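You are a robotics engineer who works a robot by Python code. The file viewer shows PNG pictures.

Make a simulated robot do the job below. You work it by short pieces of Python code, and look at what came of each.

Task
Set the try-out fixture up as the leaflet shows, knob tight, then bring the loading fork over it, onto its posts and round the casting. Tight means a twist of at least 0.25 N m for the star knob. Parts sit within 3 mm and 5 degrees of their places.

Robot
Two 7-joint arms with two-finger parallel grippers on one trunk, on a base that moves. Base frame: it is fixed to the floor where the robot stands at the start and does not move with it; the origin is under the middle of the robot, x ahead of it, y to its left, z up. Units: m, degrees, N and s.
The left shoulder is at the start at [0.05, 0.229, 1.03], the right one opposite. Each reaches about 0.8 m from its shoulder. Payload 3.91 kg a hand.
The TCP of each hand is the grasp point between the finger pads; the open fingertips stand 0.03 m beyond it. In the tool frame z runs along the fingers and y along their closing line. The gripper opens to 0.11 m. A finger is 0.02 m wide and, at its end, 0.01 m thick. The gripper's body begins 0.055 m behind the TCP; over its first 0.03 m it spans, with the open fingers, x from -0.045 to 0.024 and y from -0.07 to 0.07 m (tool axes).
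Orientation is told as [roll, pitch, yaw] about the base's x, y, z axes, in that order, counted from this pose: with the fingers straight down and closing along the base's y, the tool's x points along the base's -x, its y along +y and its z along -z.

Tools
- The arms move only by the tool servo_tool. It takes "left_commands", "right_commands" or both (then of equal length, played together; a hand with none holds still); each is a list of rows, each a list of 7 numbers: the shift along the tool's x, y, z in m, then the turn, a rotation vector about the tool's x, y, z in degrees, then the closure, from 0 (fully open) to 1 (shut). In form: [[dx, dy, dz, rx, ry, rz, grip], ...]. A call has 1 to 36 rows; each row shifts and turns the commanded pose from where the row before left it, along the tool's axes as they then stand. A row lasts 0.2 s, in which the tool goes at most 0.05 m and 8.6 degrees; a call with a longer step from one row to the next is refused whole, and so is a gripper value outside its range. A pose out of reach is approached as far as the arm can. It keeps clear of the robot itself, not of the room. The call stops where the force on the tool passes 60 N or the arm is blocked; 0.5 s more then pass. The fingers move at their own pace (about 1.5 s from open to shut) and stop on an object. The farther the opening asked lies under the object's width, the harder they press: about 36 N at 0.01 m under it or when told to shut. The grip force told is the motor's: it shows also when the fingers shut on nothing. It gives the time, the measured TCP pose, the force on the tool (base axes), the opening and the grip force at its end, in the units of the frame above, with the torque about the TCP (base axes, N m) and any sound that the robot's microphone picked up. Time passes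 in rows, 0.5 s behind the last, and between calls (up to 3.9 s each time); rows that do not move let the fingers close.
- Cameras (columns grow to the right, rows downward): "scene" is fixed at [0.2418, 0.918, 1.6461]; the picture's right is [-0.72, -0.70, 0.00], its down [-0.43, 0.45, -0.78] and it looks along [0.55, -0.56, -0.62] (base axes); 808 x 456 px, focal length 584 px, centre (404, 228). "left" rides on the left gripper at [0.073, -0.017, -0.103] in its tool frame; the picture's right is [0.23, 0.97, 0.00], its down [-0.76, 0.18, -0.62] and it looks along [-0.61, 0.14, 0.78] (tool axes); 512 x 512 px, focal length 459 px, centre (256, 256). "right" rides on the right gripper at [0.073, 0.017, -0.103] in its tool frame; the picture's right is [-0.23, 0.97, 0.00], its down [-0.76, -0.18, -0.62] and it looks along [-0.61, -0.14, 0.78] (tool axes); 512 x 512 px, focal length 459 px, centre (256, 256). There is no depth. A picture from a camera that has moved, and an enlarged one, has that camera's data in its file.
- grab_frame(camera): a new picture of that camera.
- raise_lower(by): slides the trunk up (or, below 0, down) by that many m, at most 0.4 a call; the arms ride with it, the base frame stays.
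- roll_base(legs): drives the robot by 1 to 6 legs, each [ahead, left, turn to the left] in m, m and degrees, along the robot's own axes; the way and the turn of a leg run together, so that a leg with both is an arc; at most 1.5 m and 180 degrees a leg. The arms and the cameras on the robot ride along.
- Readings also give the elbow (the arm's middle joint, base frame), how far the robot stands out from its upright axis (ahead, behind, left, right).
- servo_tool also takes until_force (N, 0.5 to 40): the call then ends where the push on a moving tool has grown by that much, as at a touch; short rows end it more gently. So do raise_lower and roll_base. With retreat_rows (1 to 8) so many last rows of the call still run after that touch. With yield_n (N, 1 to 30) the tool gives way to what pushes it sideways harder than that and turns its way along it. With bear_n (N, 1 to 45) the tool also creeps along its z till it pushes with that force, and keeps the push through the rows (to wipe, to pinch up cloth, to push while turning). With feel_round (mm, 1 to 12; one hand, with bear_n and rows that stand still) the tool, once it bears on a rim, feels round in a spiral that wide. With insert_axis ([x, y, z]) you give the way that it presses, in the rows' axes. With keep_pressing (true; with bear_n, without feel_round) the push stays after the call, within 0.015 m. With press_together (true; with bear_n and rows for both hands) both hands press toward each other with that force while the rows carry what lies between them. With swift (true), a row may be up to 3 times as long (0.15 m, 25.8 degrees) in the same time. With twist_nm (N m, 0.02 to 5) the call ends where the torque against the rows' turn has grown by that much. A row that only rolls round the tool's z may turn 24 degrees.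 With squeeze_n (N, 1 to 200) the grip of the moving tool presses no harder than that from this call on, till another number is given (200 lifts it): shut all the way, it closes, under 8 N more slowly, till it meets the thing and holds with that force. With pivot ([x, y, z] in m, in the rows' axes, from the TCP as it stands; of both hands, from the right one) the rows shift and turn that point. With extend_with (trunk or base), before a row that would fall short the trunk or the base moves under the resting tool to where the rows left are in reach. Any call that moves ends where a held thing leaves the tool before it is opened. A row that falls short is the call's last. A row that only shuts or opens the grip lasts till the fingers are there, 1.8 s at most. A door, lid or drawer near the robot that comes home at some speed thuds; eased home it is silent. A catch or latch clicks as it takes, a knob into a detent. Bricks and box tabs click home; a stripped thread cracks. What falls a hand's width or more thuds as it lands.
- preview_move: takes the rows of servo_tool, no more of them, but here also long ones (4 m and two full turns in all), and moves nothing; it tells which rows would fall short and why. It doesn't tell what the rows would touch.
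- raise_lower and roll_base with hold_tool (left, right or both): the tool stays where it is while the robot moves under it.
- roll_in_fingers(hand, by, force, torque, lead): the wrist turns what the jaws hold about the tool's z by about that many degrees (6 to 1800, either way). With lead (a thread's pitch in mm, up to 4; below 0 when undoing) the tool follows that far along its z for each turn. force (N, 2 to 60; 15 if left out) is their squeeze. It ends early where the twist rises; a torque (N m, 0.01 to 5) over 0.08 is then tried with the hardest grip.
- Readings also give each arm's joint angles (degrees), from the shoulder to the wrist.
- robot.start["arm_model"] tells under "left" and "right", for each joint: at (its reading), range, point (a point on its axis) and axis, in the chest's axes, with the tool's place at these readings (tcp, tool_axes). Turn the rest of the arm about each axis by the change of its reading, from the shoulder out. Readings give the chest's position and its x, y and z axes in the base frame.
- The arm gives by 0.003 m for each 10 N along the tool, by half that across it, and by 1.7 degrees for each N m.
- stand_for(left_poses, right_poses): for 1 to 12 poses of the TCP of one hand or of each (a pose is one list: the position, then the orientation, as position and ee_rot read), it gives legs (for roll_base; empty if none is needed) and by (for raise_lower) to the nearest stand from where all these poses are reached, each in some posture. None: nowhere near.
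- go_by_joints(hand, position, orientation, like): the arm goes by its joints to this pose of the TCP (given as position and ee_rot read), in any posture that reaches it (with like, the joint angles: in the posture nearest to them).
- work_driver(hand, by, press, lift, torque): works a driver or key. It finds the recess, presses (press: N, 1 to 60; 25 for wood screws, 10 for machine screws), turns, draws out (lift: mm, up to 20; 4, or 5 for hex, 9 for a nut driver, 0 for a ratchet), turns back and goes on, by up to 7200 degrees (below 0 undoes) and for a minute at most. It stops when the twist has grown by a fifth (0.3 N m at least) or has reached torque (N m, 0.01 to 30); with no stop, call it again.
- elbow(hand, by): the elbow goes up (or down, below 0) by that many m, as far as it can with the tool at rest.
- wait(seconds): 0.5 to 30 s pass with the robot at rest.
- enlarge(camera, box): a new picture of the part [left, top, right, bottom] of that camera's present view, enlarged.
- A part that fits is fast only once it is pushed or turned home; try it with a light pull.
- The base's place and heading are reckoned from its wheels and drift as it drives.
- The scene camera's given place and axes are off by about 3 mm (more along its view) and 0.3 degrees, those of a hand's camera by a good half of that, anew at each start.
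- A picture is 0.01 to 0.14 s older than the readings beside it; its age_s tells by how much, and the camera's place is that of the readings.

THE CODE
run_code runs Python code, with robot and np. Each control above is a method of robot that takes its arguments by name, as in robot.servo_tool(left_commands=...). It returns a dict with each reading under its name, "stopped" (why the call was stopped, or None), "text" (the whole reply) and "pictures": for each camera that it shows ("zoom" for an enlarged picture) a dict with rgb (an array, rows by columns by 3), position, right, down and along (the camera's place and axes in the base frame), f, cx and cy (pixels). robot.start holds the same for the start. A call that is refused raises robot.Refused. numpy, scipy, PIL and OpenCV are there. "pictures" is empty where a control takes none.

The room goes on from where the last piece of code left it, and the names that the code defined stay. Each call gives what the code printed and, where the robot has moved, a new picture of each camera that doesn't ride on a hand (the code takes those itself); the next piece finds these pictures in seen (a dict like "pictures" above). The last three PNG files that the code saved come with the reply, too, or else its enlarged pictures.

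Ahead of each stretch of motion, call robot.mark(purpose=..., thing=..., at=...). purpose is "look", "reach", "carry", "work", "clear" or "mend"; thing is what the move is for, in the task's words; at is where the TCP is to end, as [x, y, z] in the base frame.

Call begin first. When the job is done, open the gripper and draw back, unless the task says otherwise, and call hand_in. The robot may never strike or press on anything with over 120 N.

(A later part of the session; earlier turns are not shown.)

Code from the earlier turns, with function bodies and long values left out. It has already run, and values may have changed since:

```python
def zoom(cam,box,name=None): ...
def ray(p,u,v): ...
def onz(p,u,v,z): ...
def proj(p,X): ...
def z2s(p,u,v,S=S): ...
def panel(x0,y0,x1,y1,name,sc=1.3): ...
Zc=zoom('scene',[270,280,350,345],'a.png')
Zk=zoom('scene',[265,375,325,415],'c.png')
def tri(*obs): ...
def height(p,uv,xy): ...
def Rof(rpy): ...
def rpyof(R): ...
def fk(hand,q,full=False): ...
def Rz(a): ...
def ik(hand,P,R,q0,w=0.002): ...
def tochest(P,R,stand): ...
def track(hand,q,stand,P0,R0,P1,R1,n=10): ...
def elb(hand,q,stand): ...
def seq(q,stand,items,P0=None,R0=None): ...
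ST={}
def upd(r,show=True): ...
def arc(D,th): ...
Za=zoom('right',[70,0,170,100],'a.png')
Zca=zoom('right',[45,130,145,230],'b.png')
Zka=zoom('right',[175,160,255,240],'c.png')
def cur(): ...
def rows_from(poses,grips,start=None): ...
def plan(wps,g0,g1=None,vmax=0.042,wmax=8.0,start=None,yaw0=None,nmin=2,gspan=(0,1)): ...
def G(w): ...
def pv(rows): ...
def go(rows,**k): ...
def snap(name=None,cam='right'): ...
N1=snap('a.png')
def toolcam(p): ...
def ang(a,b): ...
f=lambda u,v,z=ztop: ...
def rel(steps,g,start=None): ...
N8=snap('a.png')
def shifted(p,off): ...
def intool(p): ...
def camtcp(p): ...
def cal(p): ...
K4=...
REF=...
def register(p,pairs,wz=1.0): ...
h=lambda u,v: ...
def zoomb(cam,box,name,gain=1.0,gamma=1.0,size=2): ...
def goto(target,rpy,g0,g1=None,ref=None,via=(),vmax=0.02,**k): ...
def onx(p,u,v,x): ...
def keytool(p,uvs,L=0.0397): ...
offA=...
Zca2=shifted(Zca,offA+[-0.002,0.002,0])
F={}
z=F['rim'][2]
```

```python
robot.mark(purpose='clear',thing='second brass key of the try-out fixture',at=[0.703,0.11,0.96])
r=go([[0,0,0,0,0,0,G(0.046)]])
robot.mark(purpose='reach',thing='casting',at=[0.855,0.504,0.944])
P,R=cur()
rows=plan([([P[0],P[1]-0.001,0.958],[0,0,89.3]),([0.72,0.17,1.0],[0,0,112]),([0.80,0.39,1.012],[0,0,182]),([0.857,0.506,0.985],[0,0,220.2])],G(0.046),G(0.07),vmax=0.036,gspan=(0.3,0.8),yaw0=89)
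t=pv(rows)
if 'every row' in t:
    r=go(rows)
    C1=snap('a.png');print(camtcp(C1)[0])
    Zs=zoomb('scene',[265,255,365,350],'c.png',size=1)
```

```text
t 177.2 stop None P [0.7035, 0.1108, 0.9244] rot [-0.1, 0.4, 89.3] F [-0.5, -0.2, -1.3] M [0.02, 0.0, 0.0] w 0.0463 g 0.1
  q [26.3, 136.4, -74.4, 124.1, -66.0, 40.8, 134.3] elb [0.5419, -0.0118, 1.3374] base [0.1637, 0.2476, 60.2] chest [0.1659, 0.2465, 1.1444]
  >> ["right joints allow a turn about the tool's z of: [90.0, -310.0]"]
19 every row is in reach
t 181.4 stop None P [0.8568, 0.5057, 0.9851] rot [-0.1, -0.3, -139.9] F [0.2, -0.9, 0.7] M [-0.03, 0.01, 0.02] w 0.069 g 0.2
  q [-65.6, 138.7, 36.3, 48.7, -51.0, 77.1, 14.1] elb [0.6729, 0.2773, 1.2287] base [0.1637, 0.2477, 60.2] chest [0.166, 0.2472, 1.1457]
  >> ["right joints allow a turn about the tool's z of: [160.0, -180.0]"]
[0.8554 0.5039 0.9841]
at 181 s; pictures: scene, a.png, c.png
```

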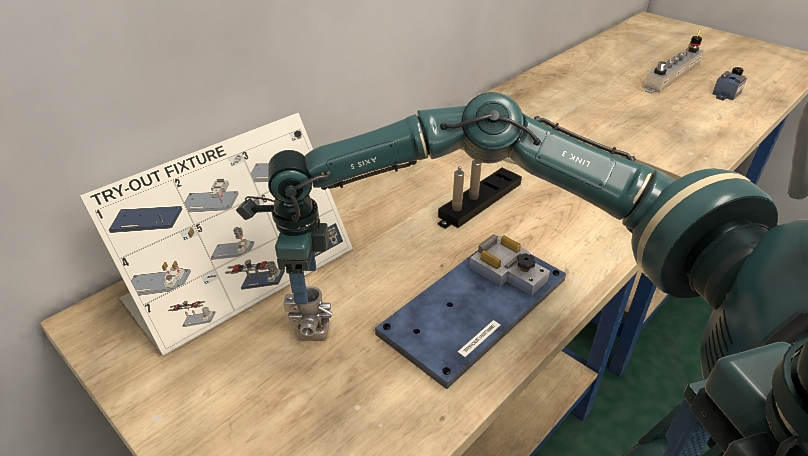

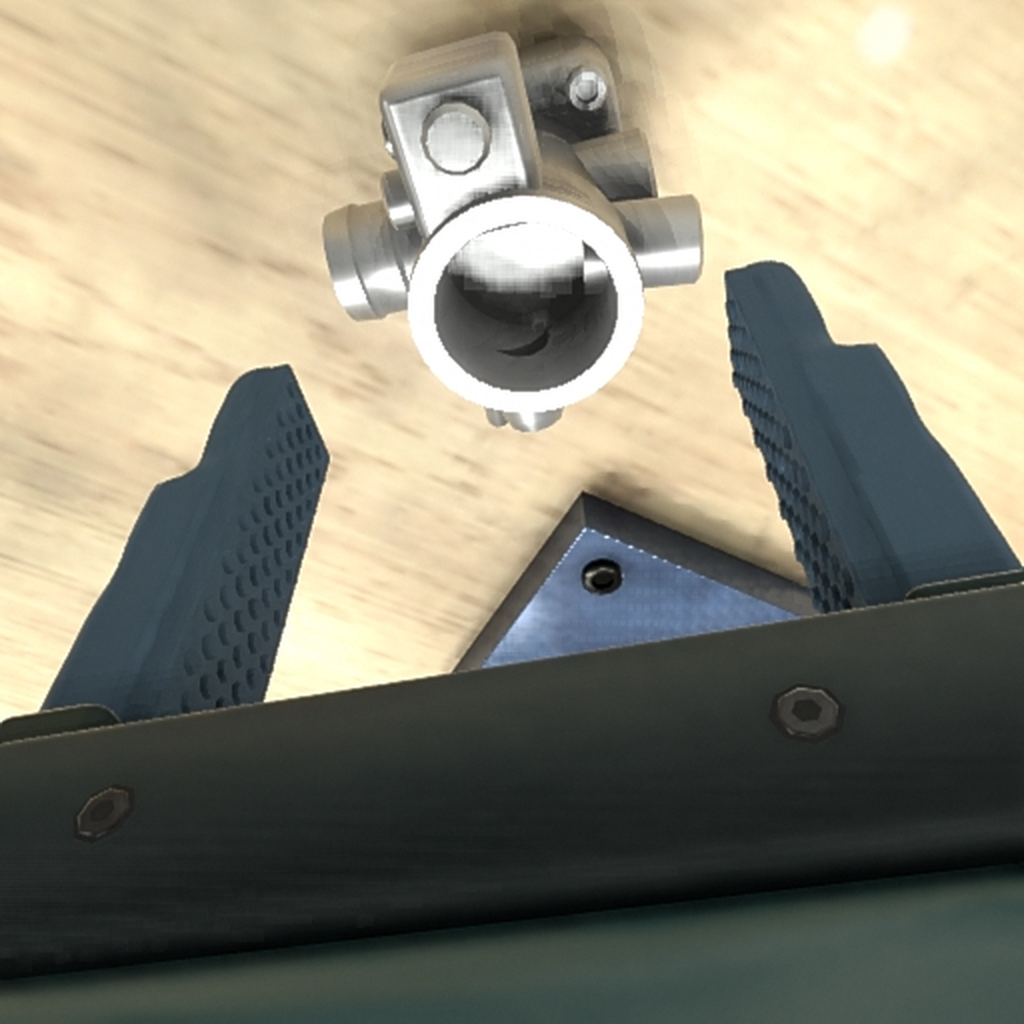

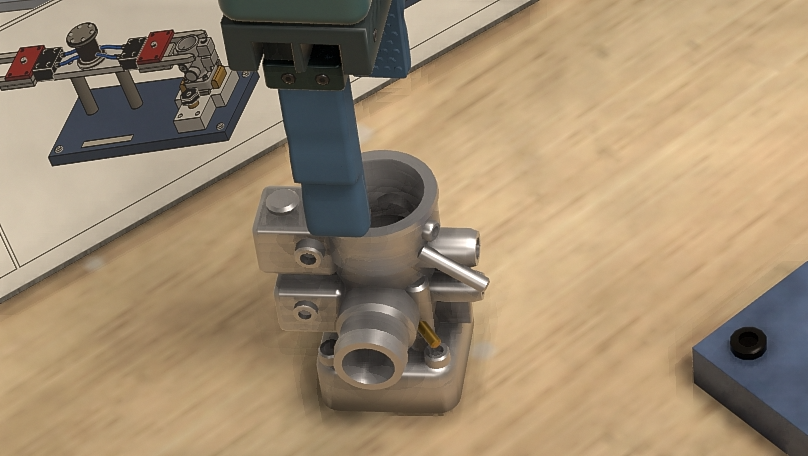

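```python
ZC2=zoomb('right',[150,0,370,220],'a.png',gamma=1.5)
print(onz(cal(C1),586/2,528/2,0.8597))
```

```text
[0.7658 0.4317 0.8597]
at 181 s; pictures: a.png
```

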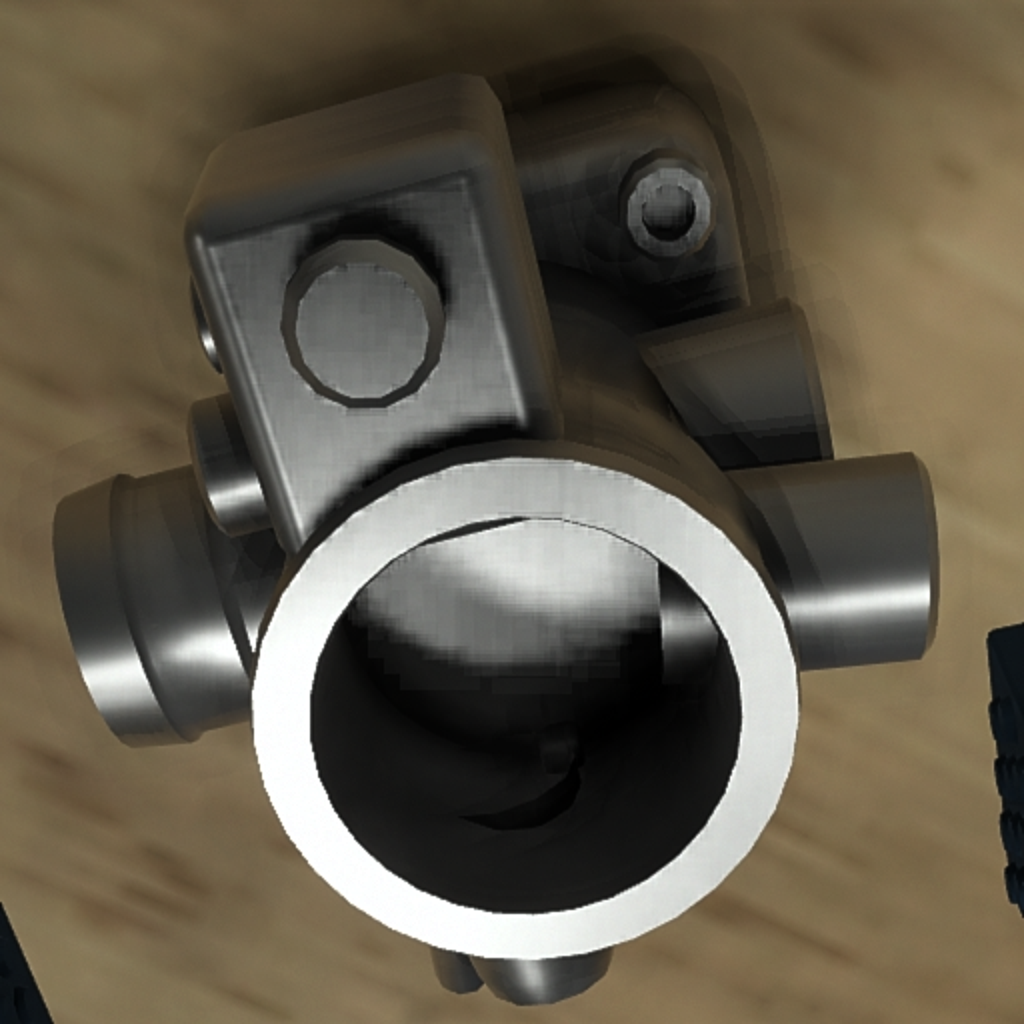

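```python
def circ(p,uvs,z):
    A=np.array([onz(p,*uv,z)[:2] for uv in uvs]);s=np.linalg.lstsq(np.c_[2*A,np.ones(len(A))],(A**2).sum(1),rcond=None)[0]
    return s[:2],2*np.sqrt(s[2]+s[:2]@s[:2])
c=cal(ZC2)
rim=[(252,710),(530,457),(799,705),(525,959),(345,524),(720,535),(330,885),(715,890)]
for z in [0.929,0.9305,0.932]: print(z,circ(c,rim,z),circ(c,[(310,715),(530,518),(742,712),(525,914)],z))
z=0.926
print('square boss edges',ang(onz(c,300,535,z),onz(c,203,243,z)),ang(onz(c,522,415,z),onz(c,467,178,z)),ang(onz(c,467,178,z),onz(c,203,243,z)))
print('boss axis',ang(onz(c,915,452,0.9),onz(c,730,470,0.9)),ang(onz(c,925,658,0.9),onz(c,802,670,0.9)))
# offset between frames from the plate's corner, to triangulate the upper closed boss
offC=np.array([0.7704,0.447,0.8585])-onz(cal(C1),293,264,0.8597)
cc=circ(c,rim,0.9305)[0];offC=np.r_[F['rim'][:2]-cc,-0.0005];print(offC)
X,res=tri((shifted(c,offC),936,553),(Zca2,84,243));print('closed boss end',X,res,np.linalg.norm(onz(c,915,452,X[2])-onz(c,925,658,X[2])))
X,res=tri((shifted(c,offC),363,333),(Zc,261,117));print('square boss button',X,res)
X,res=tri((shifted(c,offC),668,212),(Zca2,199,128));print('screw',X,res)
print(camtcp(C1)[0],rpyof(camtcp(C1)[1]))
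```

```text
0.929 (array([0.8547, 0.5009]), np.float64(0.04420209571582306)) (array([0.8547, 0.5009]), np.float64(0.03500907907110613))
0.9305 (array([0.8553, 0.5013]), np.float64(0.043784280646024444)) (array([0.8554, 0.5013]), np.float64(0.03467815990136834))
0.932 (array([0.856 , 0.5016]), np.float64(0.04336646557622897)) (array([0.8561, 0.5016]), np.float64(0.03434724073164197))
square boss edges 41.87263433011303 40.58386584213999 129.81942495523697
boss axis 122.59870826056024 122.97778817107974
[ 0.0022  0.0169 -0.0005]
closed boss end [0.8779 0.4879 0.9049] [0.32 0.32] 0.019201190976572243
square boss button [0.8794 0.5428 0.9289] [0.17 0.17]
screw [0.879  0.5025 0.8249] [6.1 6.1]
[0.8554 0.5039 0.9841] [  -0.03     -0.2963 -139.9338]
at 181 s; pictures: none, as the robot has not moved
```

```python
P,R=cur();d=P-camtcp(C1)[0]
rows=plan([(np.array([0.8553,0.5013,0.948])+d,[0,0,-139.7])],G(0.069),G(0.056),vmax=0.02)
t=pv(rows)
if 'every row' in t:
    r=go(rows)
    C2=snap();print(camtcp(C2)[0])
    ZC3=zoomb('right',[130,50,390,310],'a.png',gamma=1.3)
    Zs=zoomb('scene',[265,255,365,350],'c.png',size=1)
```

```text
4 every row is in reach
t 182.5 stop None P [0.8555, 0.5019, 0.9501] rot [-0.1, 0.2, -139.8] F [-0.8, 0.1, -0.7] M [-0.03, 0.04, 0.01] w 0.0558 g 0.0
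  q [-66.5, 139.4, 29.8, 50.9, -46.0, 70.5, 13.1] elb [0.6746, 0.2793, 1.2261] base [0.1637, 0.2476, 60.2] chest [0.1658, 0.2471, 1.1452]
  >> ["right joints allow a turn about the tool's z of: [160.0, -180.0]"]
[0.8552 0.5011 0.9503]
at 183 s; pictures: scene, a.png, c.png
```

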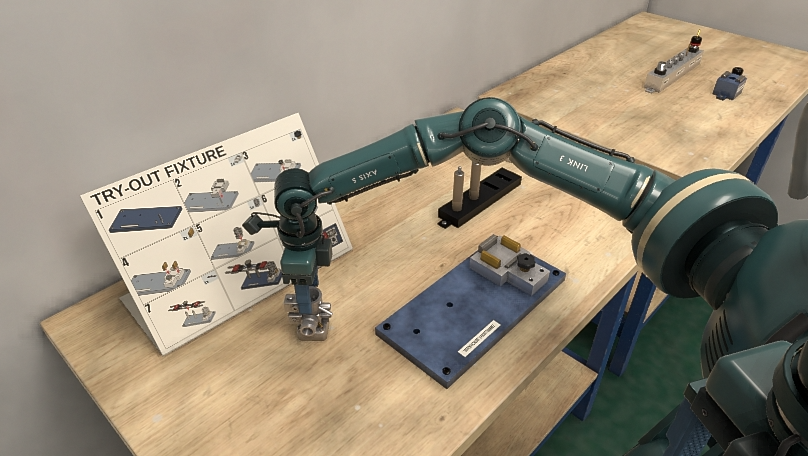

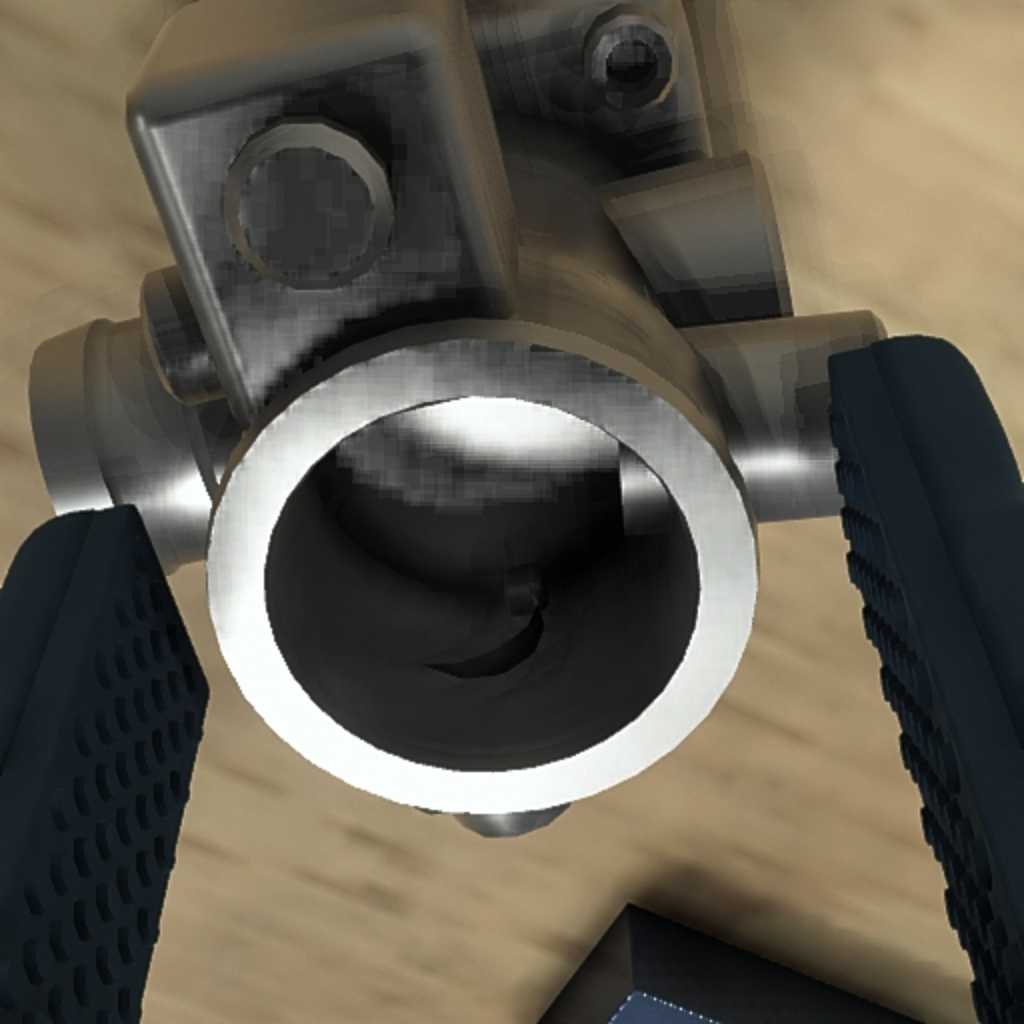

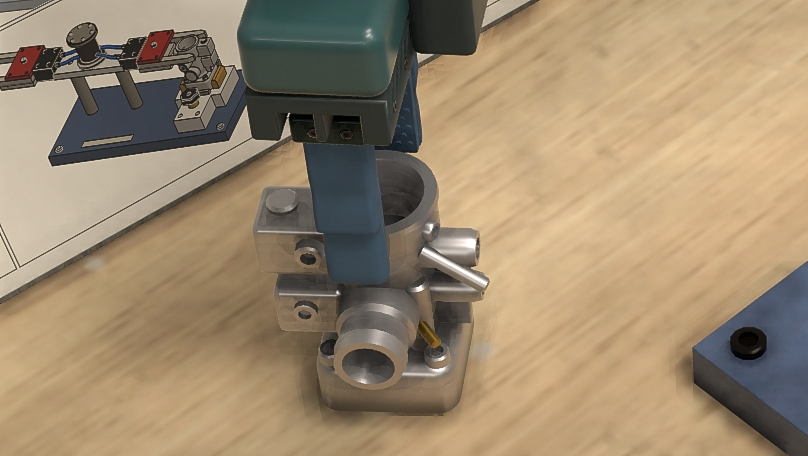

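```python
rim=[(207,580),(482,337),(758,575),(483,813),(293,405),(675,410),(285,742),(680,743)]
for z in [0.018,0.0197,0.021]: print(z,circ(intool(ZC3),rim,z))
P,R=cur()
rows=plan([([P[0]-0.002,P[1]-0.004,0.985],[0,0,220]),([0.81,0.41,1.04],[0,0,185]),([0.735,0.23,1.06],[0,0,115]),([0.7035,0.148,1.035],[0,0,89.4])],1,vmax=0.036,yaw0=220)
pv(rows)
```

```text
0.018 (array([ 0.0015, -0.0011]), np.float64(0.04330537690698707))
0.0197 (array([ 0.0005, -0.0013]), np.float64(0.043908976964358915))
0.021 (array([-0.0003, -0.0015]), np.float64(0.04437055347881974))
20 every row is in reach
at 183 s; pictures: scene
```

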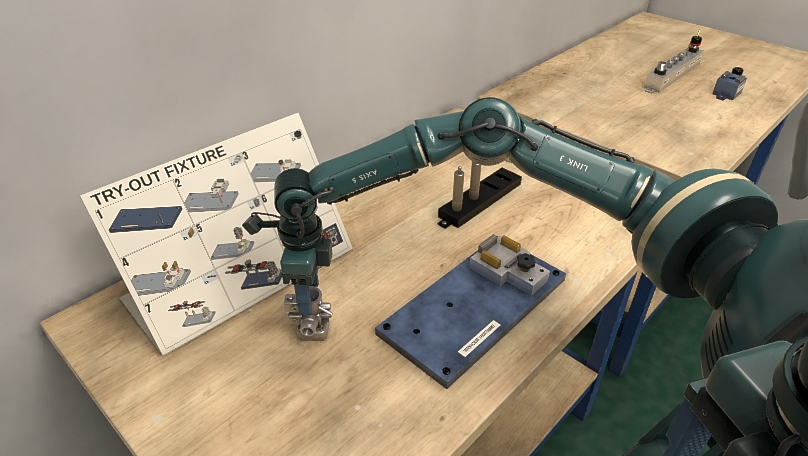

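```python
r=go([[0.0005,-0.0012,0.002,0,0,0,G(0.052)],[0,0,0,0,0,0,G(0.048)],[0,0,0,0,0,0,1]])
C3=snap();GC=dict(P=(cur()[0]+camtcp(C3)[0])/2,rot=ST['right_ee_rot']);print(GC)
ZC4=zoomb('right',[130,30,390,290],'a.png',gamma=1.3)
assert 0.04<ST['right_gripper_width']<0.047
robot.mark(purpose='carry',thing='casting',at=[0.7035,0.148,0.995])
P,R=cur()
rows=plan([([P[0]-0.001,P[1]-0.003,0.985],[0,0,220]),([0.81,0.41,1.04],[0,0,185]),([0.735,0.23,1.055],[0,0,115]),([0.7035,0.148,1.028],[0,0,89.4])],1,vmax=0.036,yaw0=220)
t=pv(rows)
if 'every row' in t:
    r=go(rows)
    C4=snap('b.png');print(camtcp(C4)[0])
    Zs=zoomb('scene',[455,200,555,290],'c.png',size=1)
```

```text
t 183.9 stop None P [0.8572, 0.504, 0.949] rot [-0.1, 0.4, -139.5] F [-1.0, -0.3, 0.4] M [-0.03, -0.04, 0.02] w 0.0432 g 36.2
  q [-67.0, 139.6, 30.0, 50.6, -46.0, 70.5, 12.5] elb [0.6743, 0.2809, 1.2237] base [0.1637, 0.2476, 60.2] chest [0.1655, 0.2472, 1.1451]
  >> ["right joints allow a turn about the tool's z of: [160.0, -180.0]"]
{'P': array([0.8557, 0.5026, 0.949 ]), 'rot': [-0.1, 0.4, -139.5]}
20 every row is in reach
t 188.4 stop None P [0.7015, 0.1479, 1.028] rot [0.1, 0.0, 89.3] F [-0.1, 0.2, -1.2] M [0.03, 0.04, 0.0] w 0.0432 g 35.0
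  q [43.6, 139.1, -59.0, 124.2, -63.1, 69.5, 140.5] elb [0.5078, -0.0586, 1.3164] base [0.1637, 0.2476, 60.2] chest [0.1652, 0.2469, 1.1451]
  >> ["right joints allow a turn about the tool's z of: [40.0, -320.0]"]
[0.701  0.1488 1.0267]
at 188 s; pictures: scene, a.png, b.png, c.png
```

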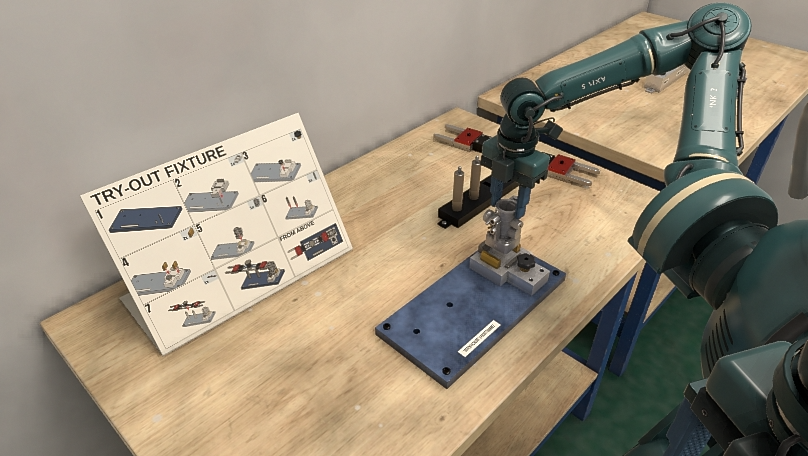

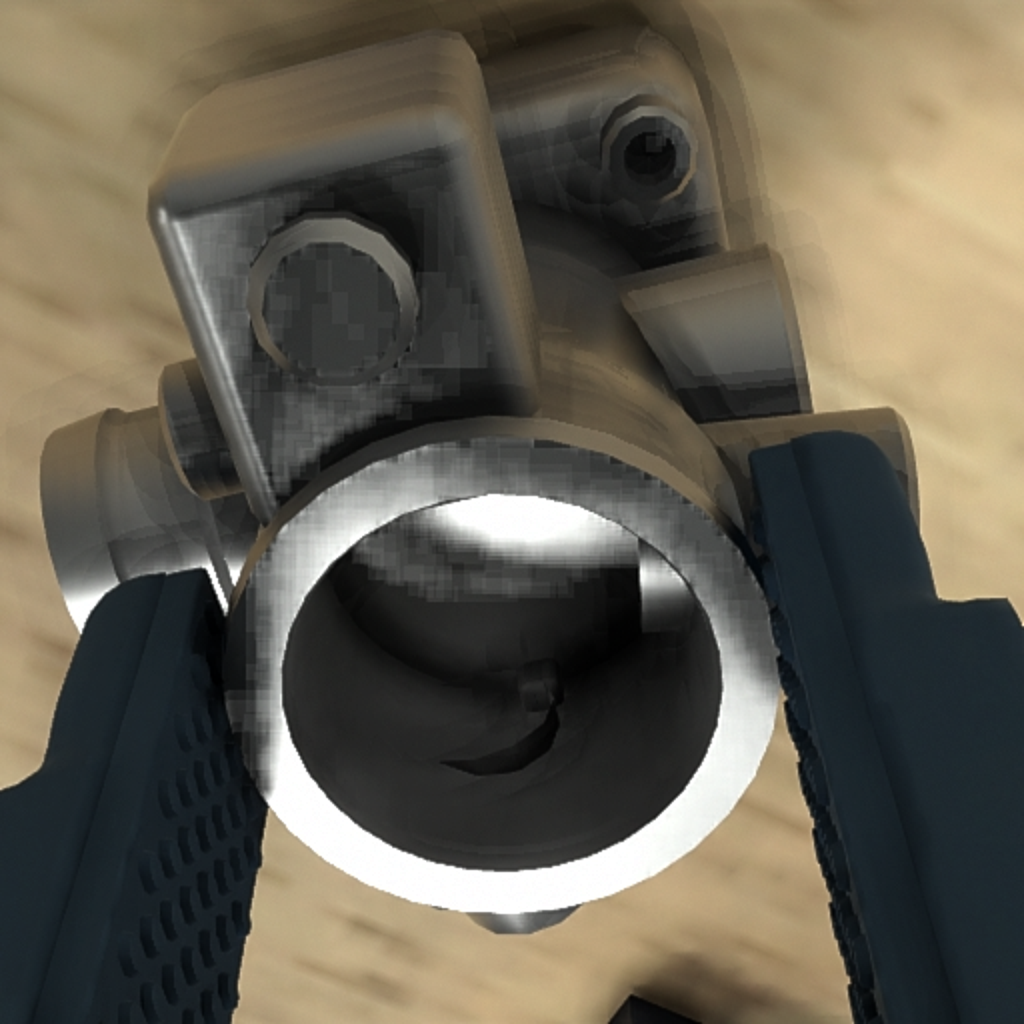

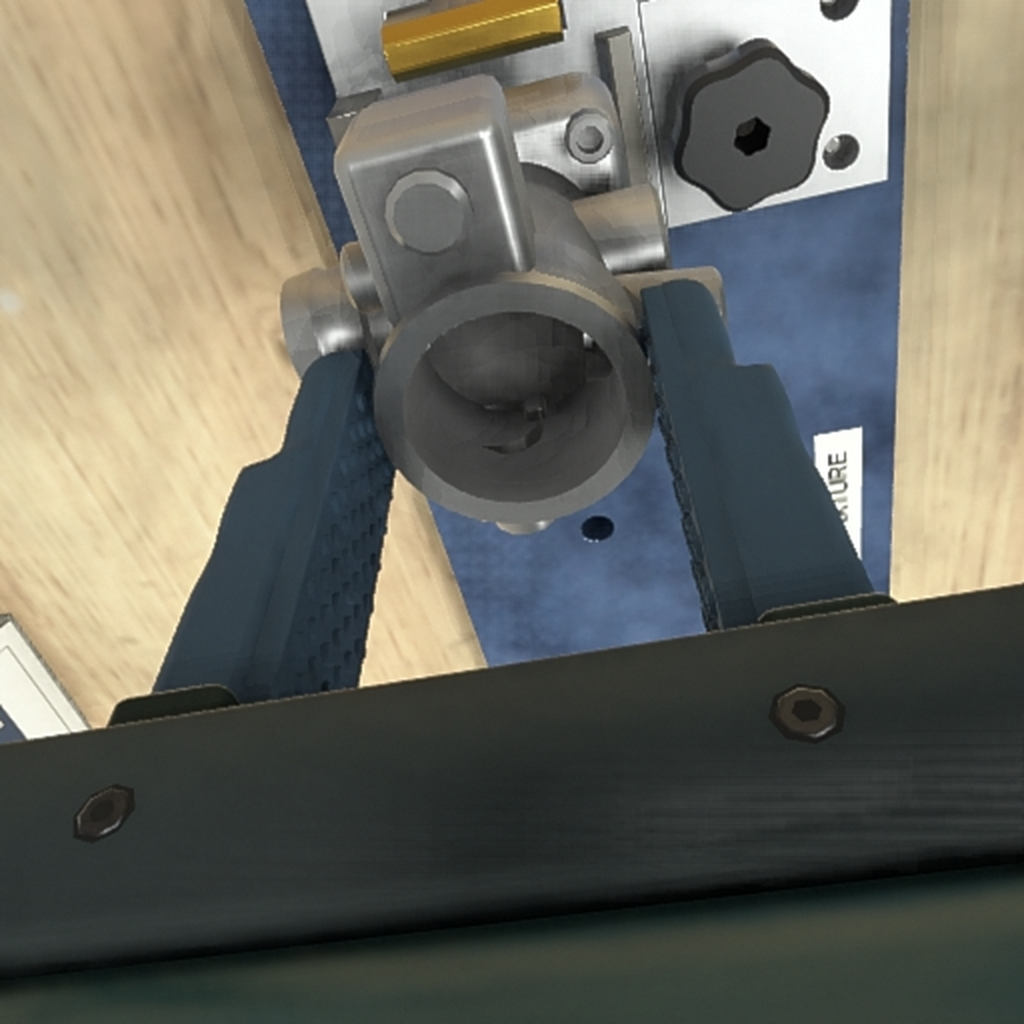

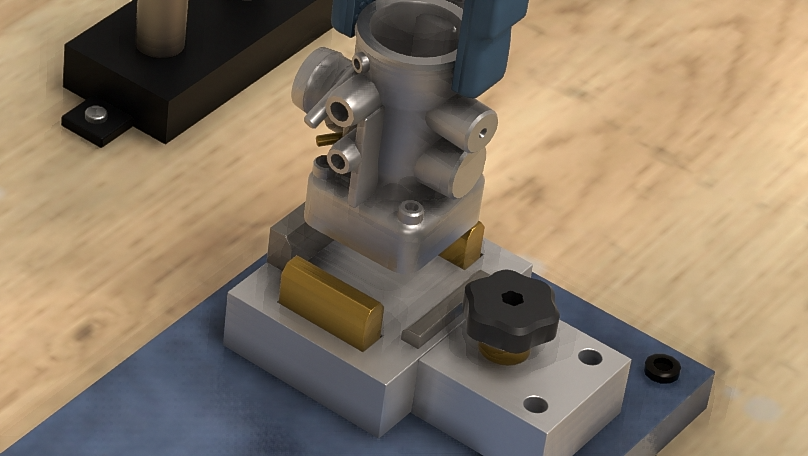

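```python
Zs=zoomb('scene',[468,225,538,278],'c.png',size=1,gamma=0.85)
ZC5=zoomb('right',[150,0,350,200],'a.png',gamma=1.0)
c=cal(N8);print('lip inner',[onz(c,*h(*uv),0.892) for uv in [(327,459),(674,391)]])
c=cal(K4);print('wall inner base',[onz(c,*h(*uv),0.887) for uv in [(432,515),(607,516)]],'body',REF['bR'],REF['bL'])
c=N1;print('N1 lip inner',[onz(c,*h(*uv),0.872) for uv in [(465,405),(669,368)]],'wall',[onz(c,*h(*uv),0.867) for uv in [(515,563),(691,537)]])
```

```text
lip inner [array([0.6749, 0.1241, 0.892 ]), array([0.6759, 0.1729, 0.892 ])]
wall inner base [array([0.7296, 0.1246, 0.887 ]), array([0.7304, 0.1725, 0.887 ])] body [0.6638 0.1009 0.887 ] [0.6647 0.1972 0.887 ]
N1 lip inner [array([1.0481, 0.0642, 0.872 ]), array([1.0956, 0.0651, 0.872 ])] wall [array([1.0494, 0.0091, 0.867 ]), array([1.0973, 0.0094, 0.867 ])]
at 188 s; pictures: c.png, a.png
```

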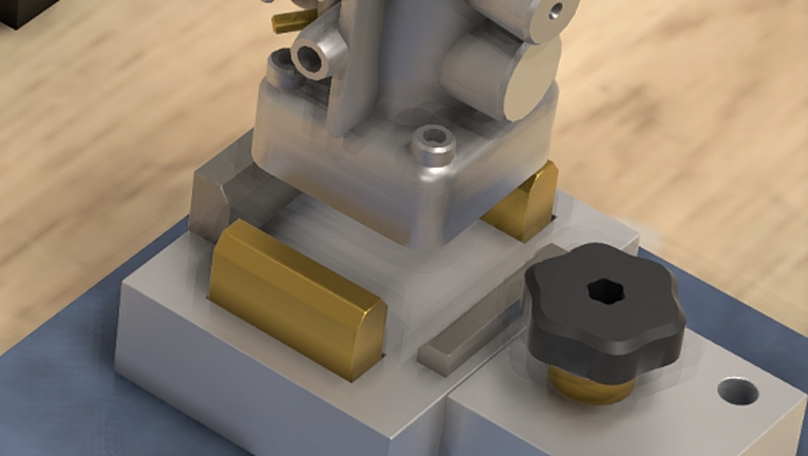

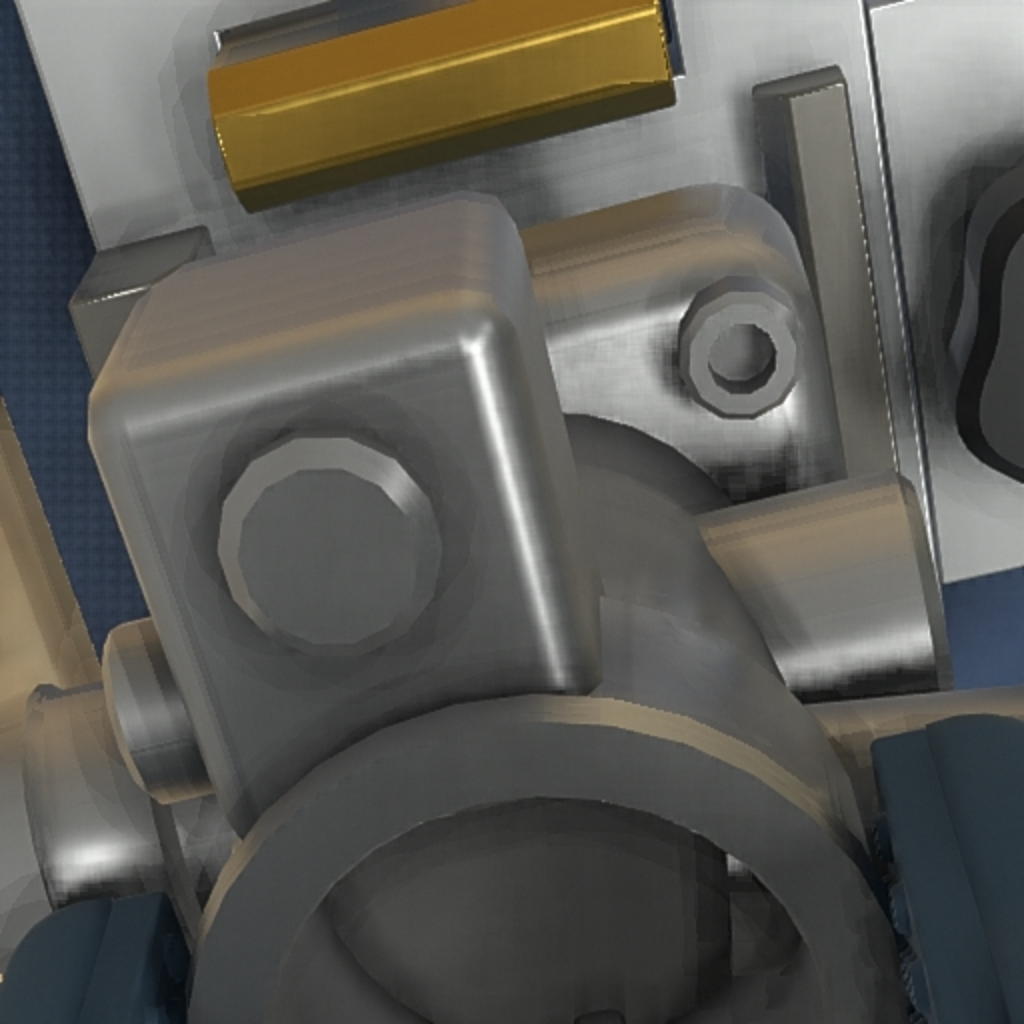

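```python
zb=0.8862+0.0314+0.0005
a=[onz(Zs,*uv,zb) for uv in [(264,171),(408,245),(445,244),(540,170)]];print(np.array(a),ang(a[1],a[0]),ang(a[3],a[2]))
n=[onz(Zs,*uv,0.8862) for uv in [(122,281),(390,438),(640,232),(207,298),(353,382),(385,353)]];print(np.array(n),ang(n[1],n[0]),ang(n[2],n[1]))
t=intool(ZC5)
b=[onz(t,*uv,0.1085) for uv in [(525,230),(700,186)]];print('base -y edge',b,ang(*b))
b=[onz(t,*uv,0.089) for uv in [(812,310),(845,475)]];print('base -x edge',b,ang(*b))
zn=0.109+0.0314
print('slot R outer/inner',onz(t,216,36,zn),onz(t,685,76,zn),'key top',[onz(t,*uv,zn-0.018) for uv in [(214,117),(665,8),(672,78),(236,188)]])
print('lip inner base',onz(t,753,90,zn),'wall inner',onz(t,208,227,zn),'nest shoulder',ang(onz(t,866,0,zn),onz(t,945,580,zn)))
print('rim',circ(intool(C4),[h(*u) for u in [(372,405),(515,280),(655,400),(515,523)]],0.0182))
print('screw',onz(t,741,357,0.109-0.028))
```

```text
[[0.7286 0.1864 0.9181]
 [0.6902 0.1844 0.9181]
 [0.6845 0.1785 0.9181]
 [0.6843 0.143  0.9181]] 2.9535278430853658 89.66904444615257
[[0.7492 0.2079 0.8862]
 [0.6738 0.2076 0.8862]
 [0.6741 0.1113 0.8862]
 [0.7316 0.199  0.8862]
 [0.6907 0.1986 0.8862]
 [0.6913 0.1859 0.8862]] 0.2698972265008166 90.19745181152109
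base -y edge [array([0.0245, 0.0039, 0.1085]), array([0.0245, 0.0189, 0.1085])] 89.87484688449754
base -x edge [array([0.0183, 0.0256, 0.089 ]), array([0.0049, 0.0263, 0.089 ])] 177.40090003616797
slot R outer/inner [ 0.0398 -0.0222  0.1404] [0.0266 0.0196 0.1404] key top [array([ 0.0363, -0.0214,  0.1224]), array([0.0357, 0.0188, 0.1224]), array([0.0303, 0.0183, 0.1224]), array([ 0.0304, -0.0213,  0.1224])]
lip inner base [0.024  0.0256 0.1404] wall inner [ 0.0241 -0.0281  0.1404] nest shoulder 179.61832711608827
rim (array([-0.0005, -0.0002]), np.float64(0.044296357847273))
screw [0.0185 0.0195 0.081 ]
at 188 s; pictures: none, as the robot has not moved
```

```python
rows=[[0.0003,-0.0007,0.003,0,0,0,1],[0.0002,-0.0004,0.005,0,0,0,1]]+[[0,0,0.004,0,0,0,1]]*5+[[0,0,0.002,0,0,0,1]]*4
r=go(rows,until_force=6)
C5=snap('a.png');print(camtcp(C5)[0])
Zs=zoomb('scene',[462,215,542,282],'c.png',size=1,gamma=0.85)
```

```text
t 191.1 stop stopped in row 11 (right hand): the force on the tool changed by as much as was asked; the commanded pose now lies on the row's line, as far along as the tool got P [0.703, 0.1485, 0.9959] rot [0.0, 0.1, 89.4] F [-0.9, -0.2, 0.5] M [-0.06, 0.01, 0.02] w 0.0432 g 35.7
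  q [42.0, 136.7, -63.3, 125.0, -67.0, 64.1, 141.9] elb [0.5196, -0.0525, 1.3088] base [0.1637, 0.2477, 60.2] chest [0.1648, 0.2471, 1.1449]
  >> ["right joints allow a turn about the tool's z of: [40.0, -320.0]", "stopped in row 11 (right hand): the force on the tool changed by as much as was asked; the commanded pose now lies on the row's line, as far along as the tool got"]
[0.7026 0.1477 0.9959]
at 191 s; pictures: scene, a.png, c.png
```

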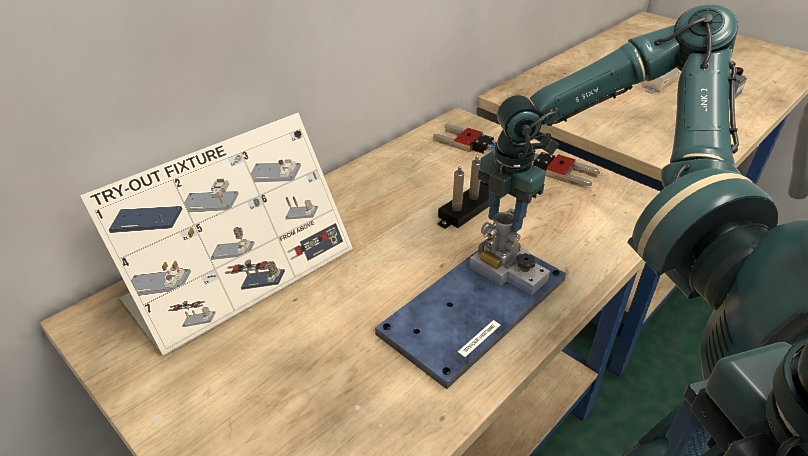

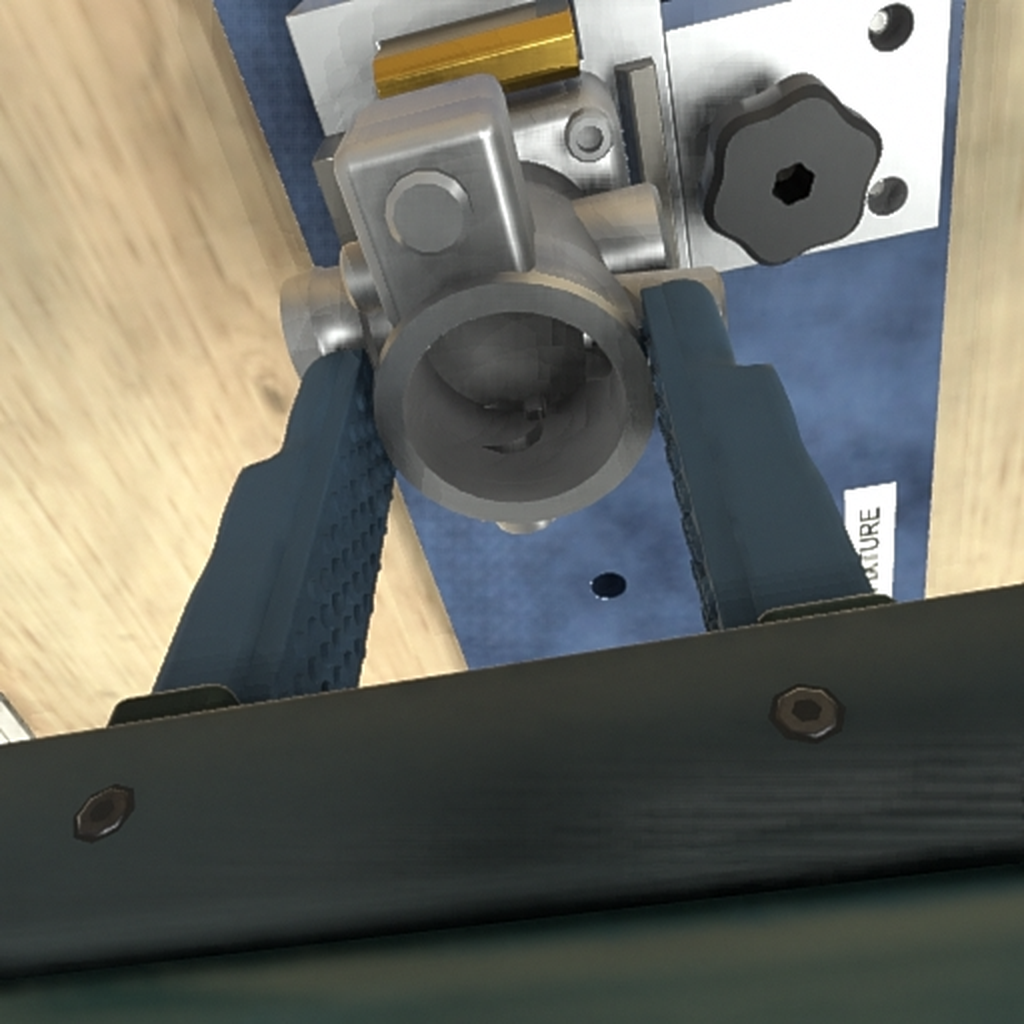

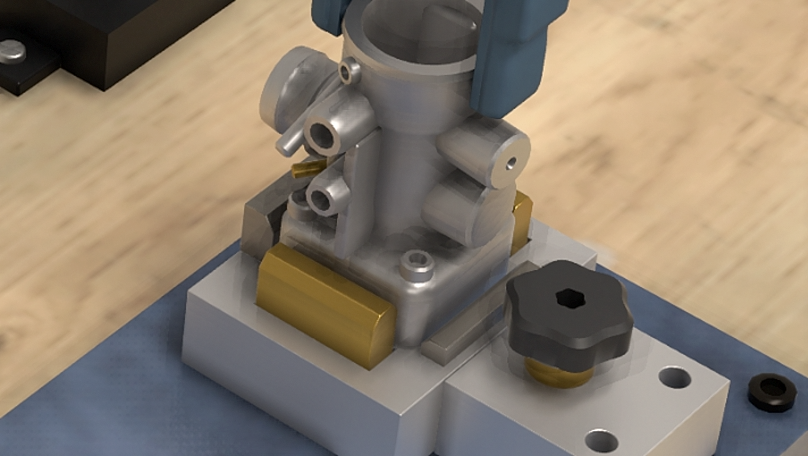

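```python
robot.mark(purpose='clear',thing='casting',at=[0.703,0.148,1.03])
r=go([[0,0,0,0,0,0,G(0.056)]])
C6=snap()
robot.mark(purpose='reach',thing='first post',at=[0.8805,0.062,0.962])
P,R=cur()
rows=plan([([P[0]+0.002,P[1]-0.001,1.025],[0,0,90]),([0.78,0.11,1.042],[0,0,112]),([0.86,0.07,1.03],[0,0,131]),([0.8805,0.062,1.012],[0,0,135])],G(0.056),G(0.042),vmax=0.034,gspan=(0.4,0.9))
t=pv(rows)
if 'every row' in t:
    r=go(rows)
    P1=snap('a.png');print(camtcp(P1)[0])
    ZP1=zoomb('right',[180,70,340,230],'b.png')
```

```text
t 191.7 stop None P [0.703, 0.1485, 0.9959] rot [0.0, 0.1, 89.4] F [0.6, 0.2, -1.8] M [0.03, 0.01, 0.0] w 0.0562 g 0.1
  q [42.0, 136.7, -63.3, 125.0, -67.0, 64.1, 141.9] elb [0.5196, -0.0525, 1.3088] base [0.1637, 0.2476, 60.2] chest [0.1649, 0.247, 1.145]
  >> ["right joints allow a turn about the tool's z of: [40.0, -320.0]"]
9 every row is in reach
t 194.0 stop None P [0.8805, 0.0616, 1.0093] rot [-0.1, -0.1, 134.7] F [-0.5, 0.1, -0.2] M [-0.04, -0.02, 0.0] w 0.0418 g 0.1
  q [44.9, 116.5, -63.0, 75.7, -68.0, 80.7, 67.6] elb [0.5985, -0.0363, 1.2377] base [0.1637, 0.2476, 60.2] chest [0.1667, 0.2469, 1.1466]
  >> ["right joints allow a turn about the tool's z of: [110.0, -240.0]"]
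[0.8784 0.0634 1.0092]
at 194 s; pictures: scene, a.png, b.png
```

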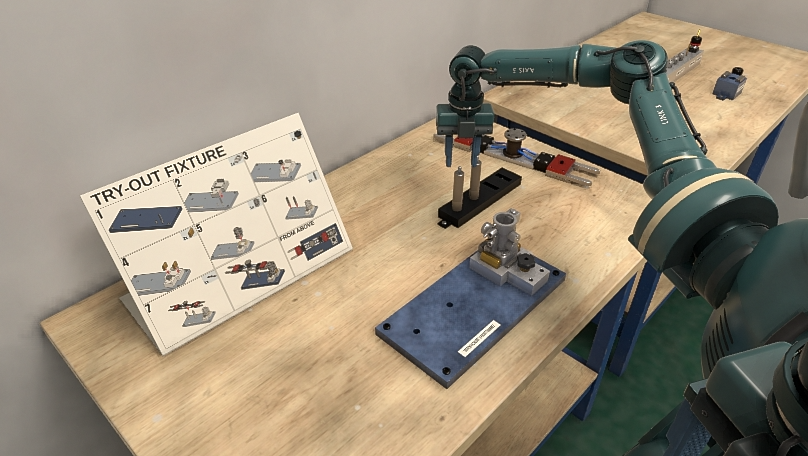

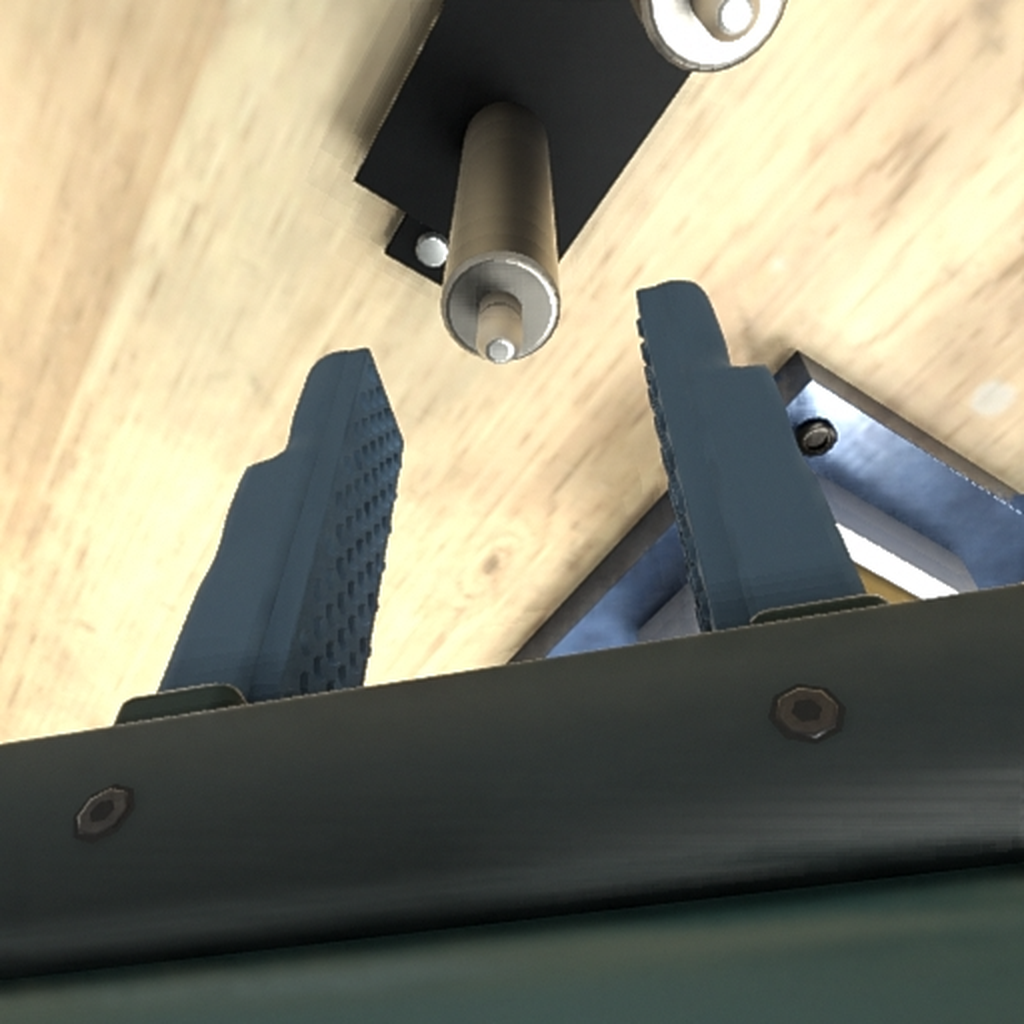

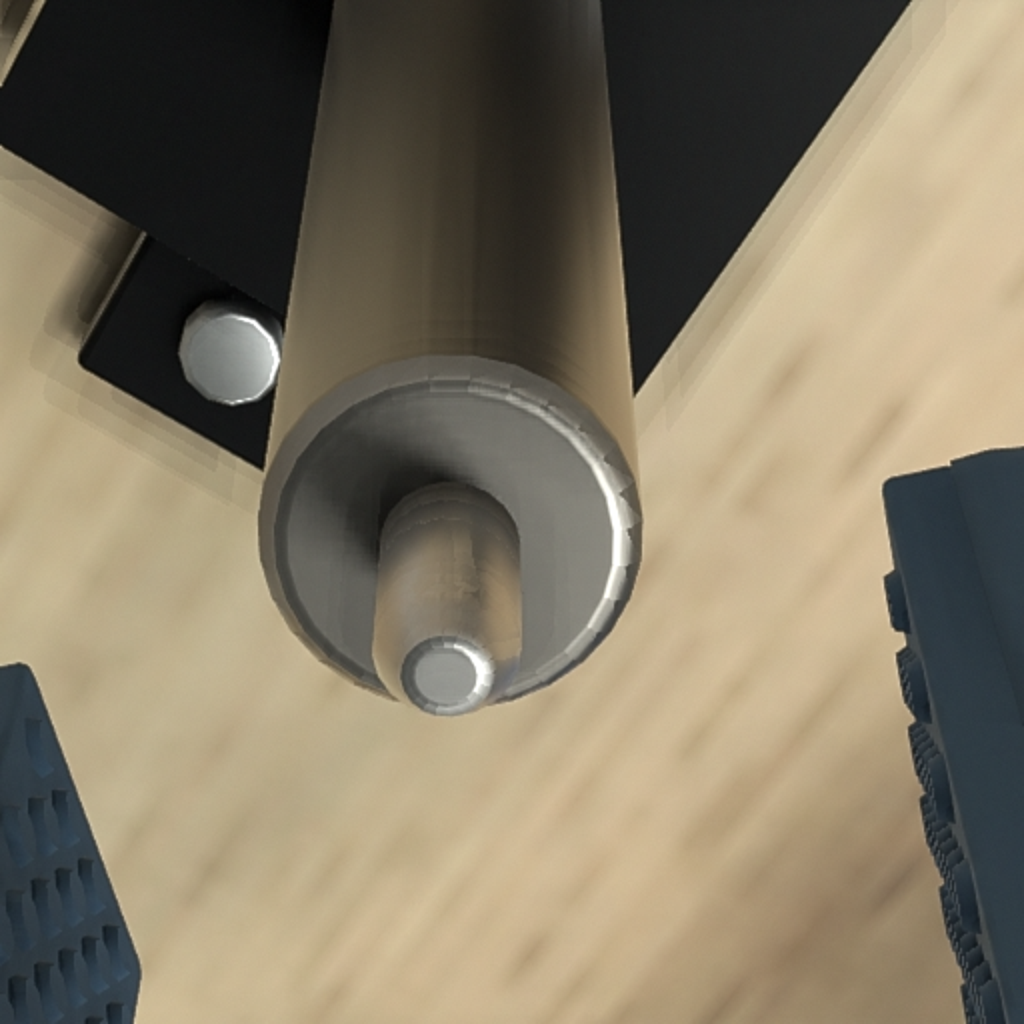

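```python
c=cal(ZP1)
out=[(258,530),(452,355),(642,530),(310,652),(590,652)]
for z in [0.954,0.956,0.958]: print(z,circ(c,out,z))
for z in [0.971,0.973,0.975]: print('tip',z,onz(c,447,679,z),'post2',onz(cal(P1),735/2,15/2,z))
print('foot',circ(cal(P1),[h(*u) for u in [(465,135),(478,111),(506,101),(535,112),(548,137)]],0.864))
print('pin d',np.linalg.norm(onz(c,375,600,0.965)-onz(c,522,600,0.965)))
print(camtcp(P1)[0])
```

```text
0.954 (array([0.8801, 0.0655]), np.float64(0.022582927747543502))
0.956 (array([0.8806, 0.0646]), np.float64(0.022298671231052856))
0.958 (array([0.8811, 0.0638]), np.float64(0.0220144147146378))
tip 0.971 [0.8801 0.0654 0.971 ] post2 [0.8794 0.0035 0.971 ]
tip 0.973 [0.8806 0.0645 0.973 ] post2 [0.8799 0.0034 0.973 ]
tip 0.975 [0.8812 0.0635 0.975 ] post2 [0.8805 0.0033 0.975 ]
foot (array([0.8809, 0.0632]), np.float64(0.022298263687110582))
pin d 0.008174211752825272
[0.8784 0.0634 1.0092]
at 194 s; pictures: none, as the robot has not moved
```

```python
r=goto([0.881,0.0638,0.960],[0,0,134.8],G(0.042),G(0.034),ref=camtcp(P1)[0],via=[([0.8808,0.0638,0.99],[0,0,134.8])],vmax=0.022)
P2=snap();print(camtcp(P2)[0])
ZP2=zoomb('right',[150,100,370,320],'b.png')
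```

```text
t 195.4 stop None P [0.8834, 0.0625, 0.9618] rot [0.2, -0.1, 135.1] F [-0.1, -0.1, 0.2] M [0.0, 0.02, 0.0] w 0.0338 g 0.2
  q [46.1, 113.2, -69.5, 75.0, -68.6, 75.2, 67.1] elb [0.6092, -0.0318, 1.2237] base [0.1637, 0.2476, 60.2] chest [0.1668, 0.2461, 1.1461]
  >> ["right joints allow a turn about the tool's z of: [110.0, -240.0]"]
[0.882  0.0618 0.9633]
at 195 s; pictures: scene, b.png
```

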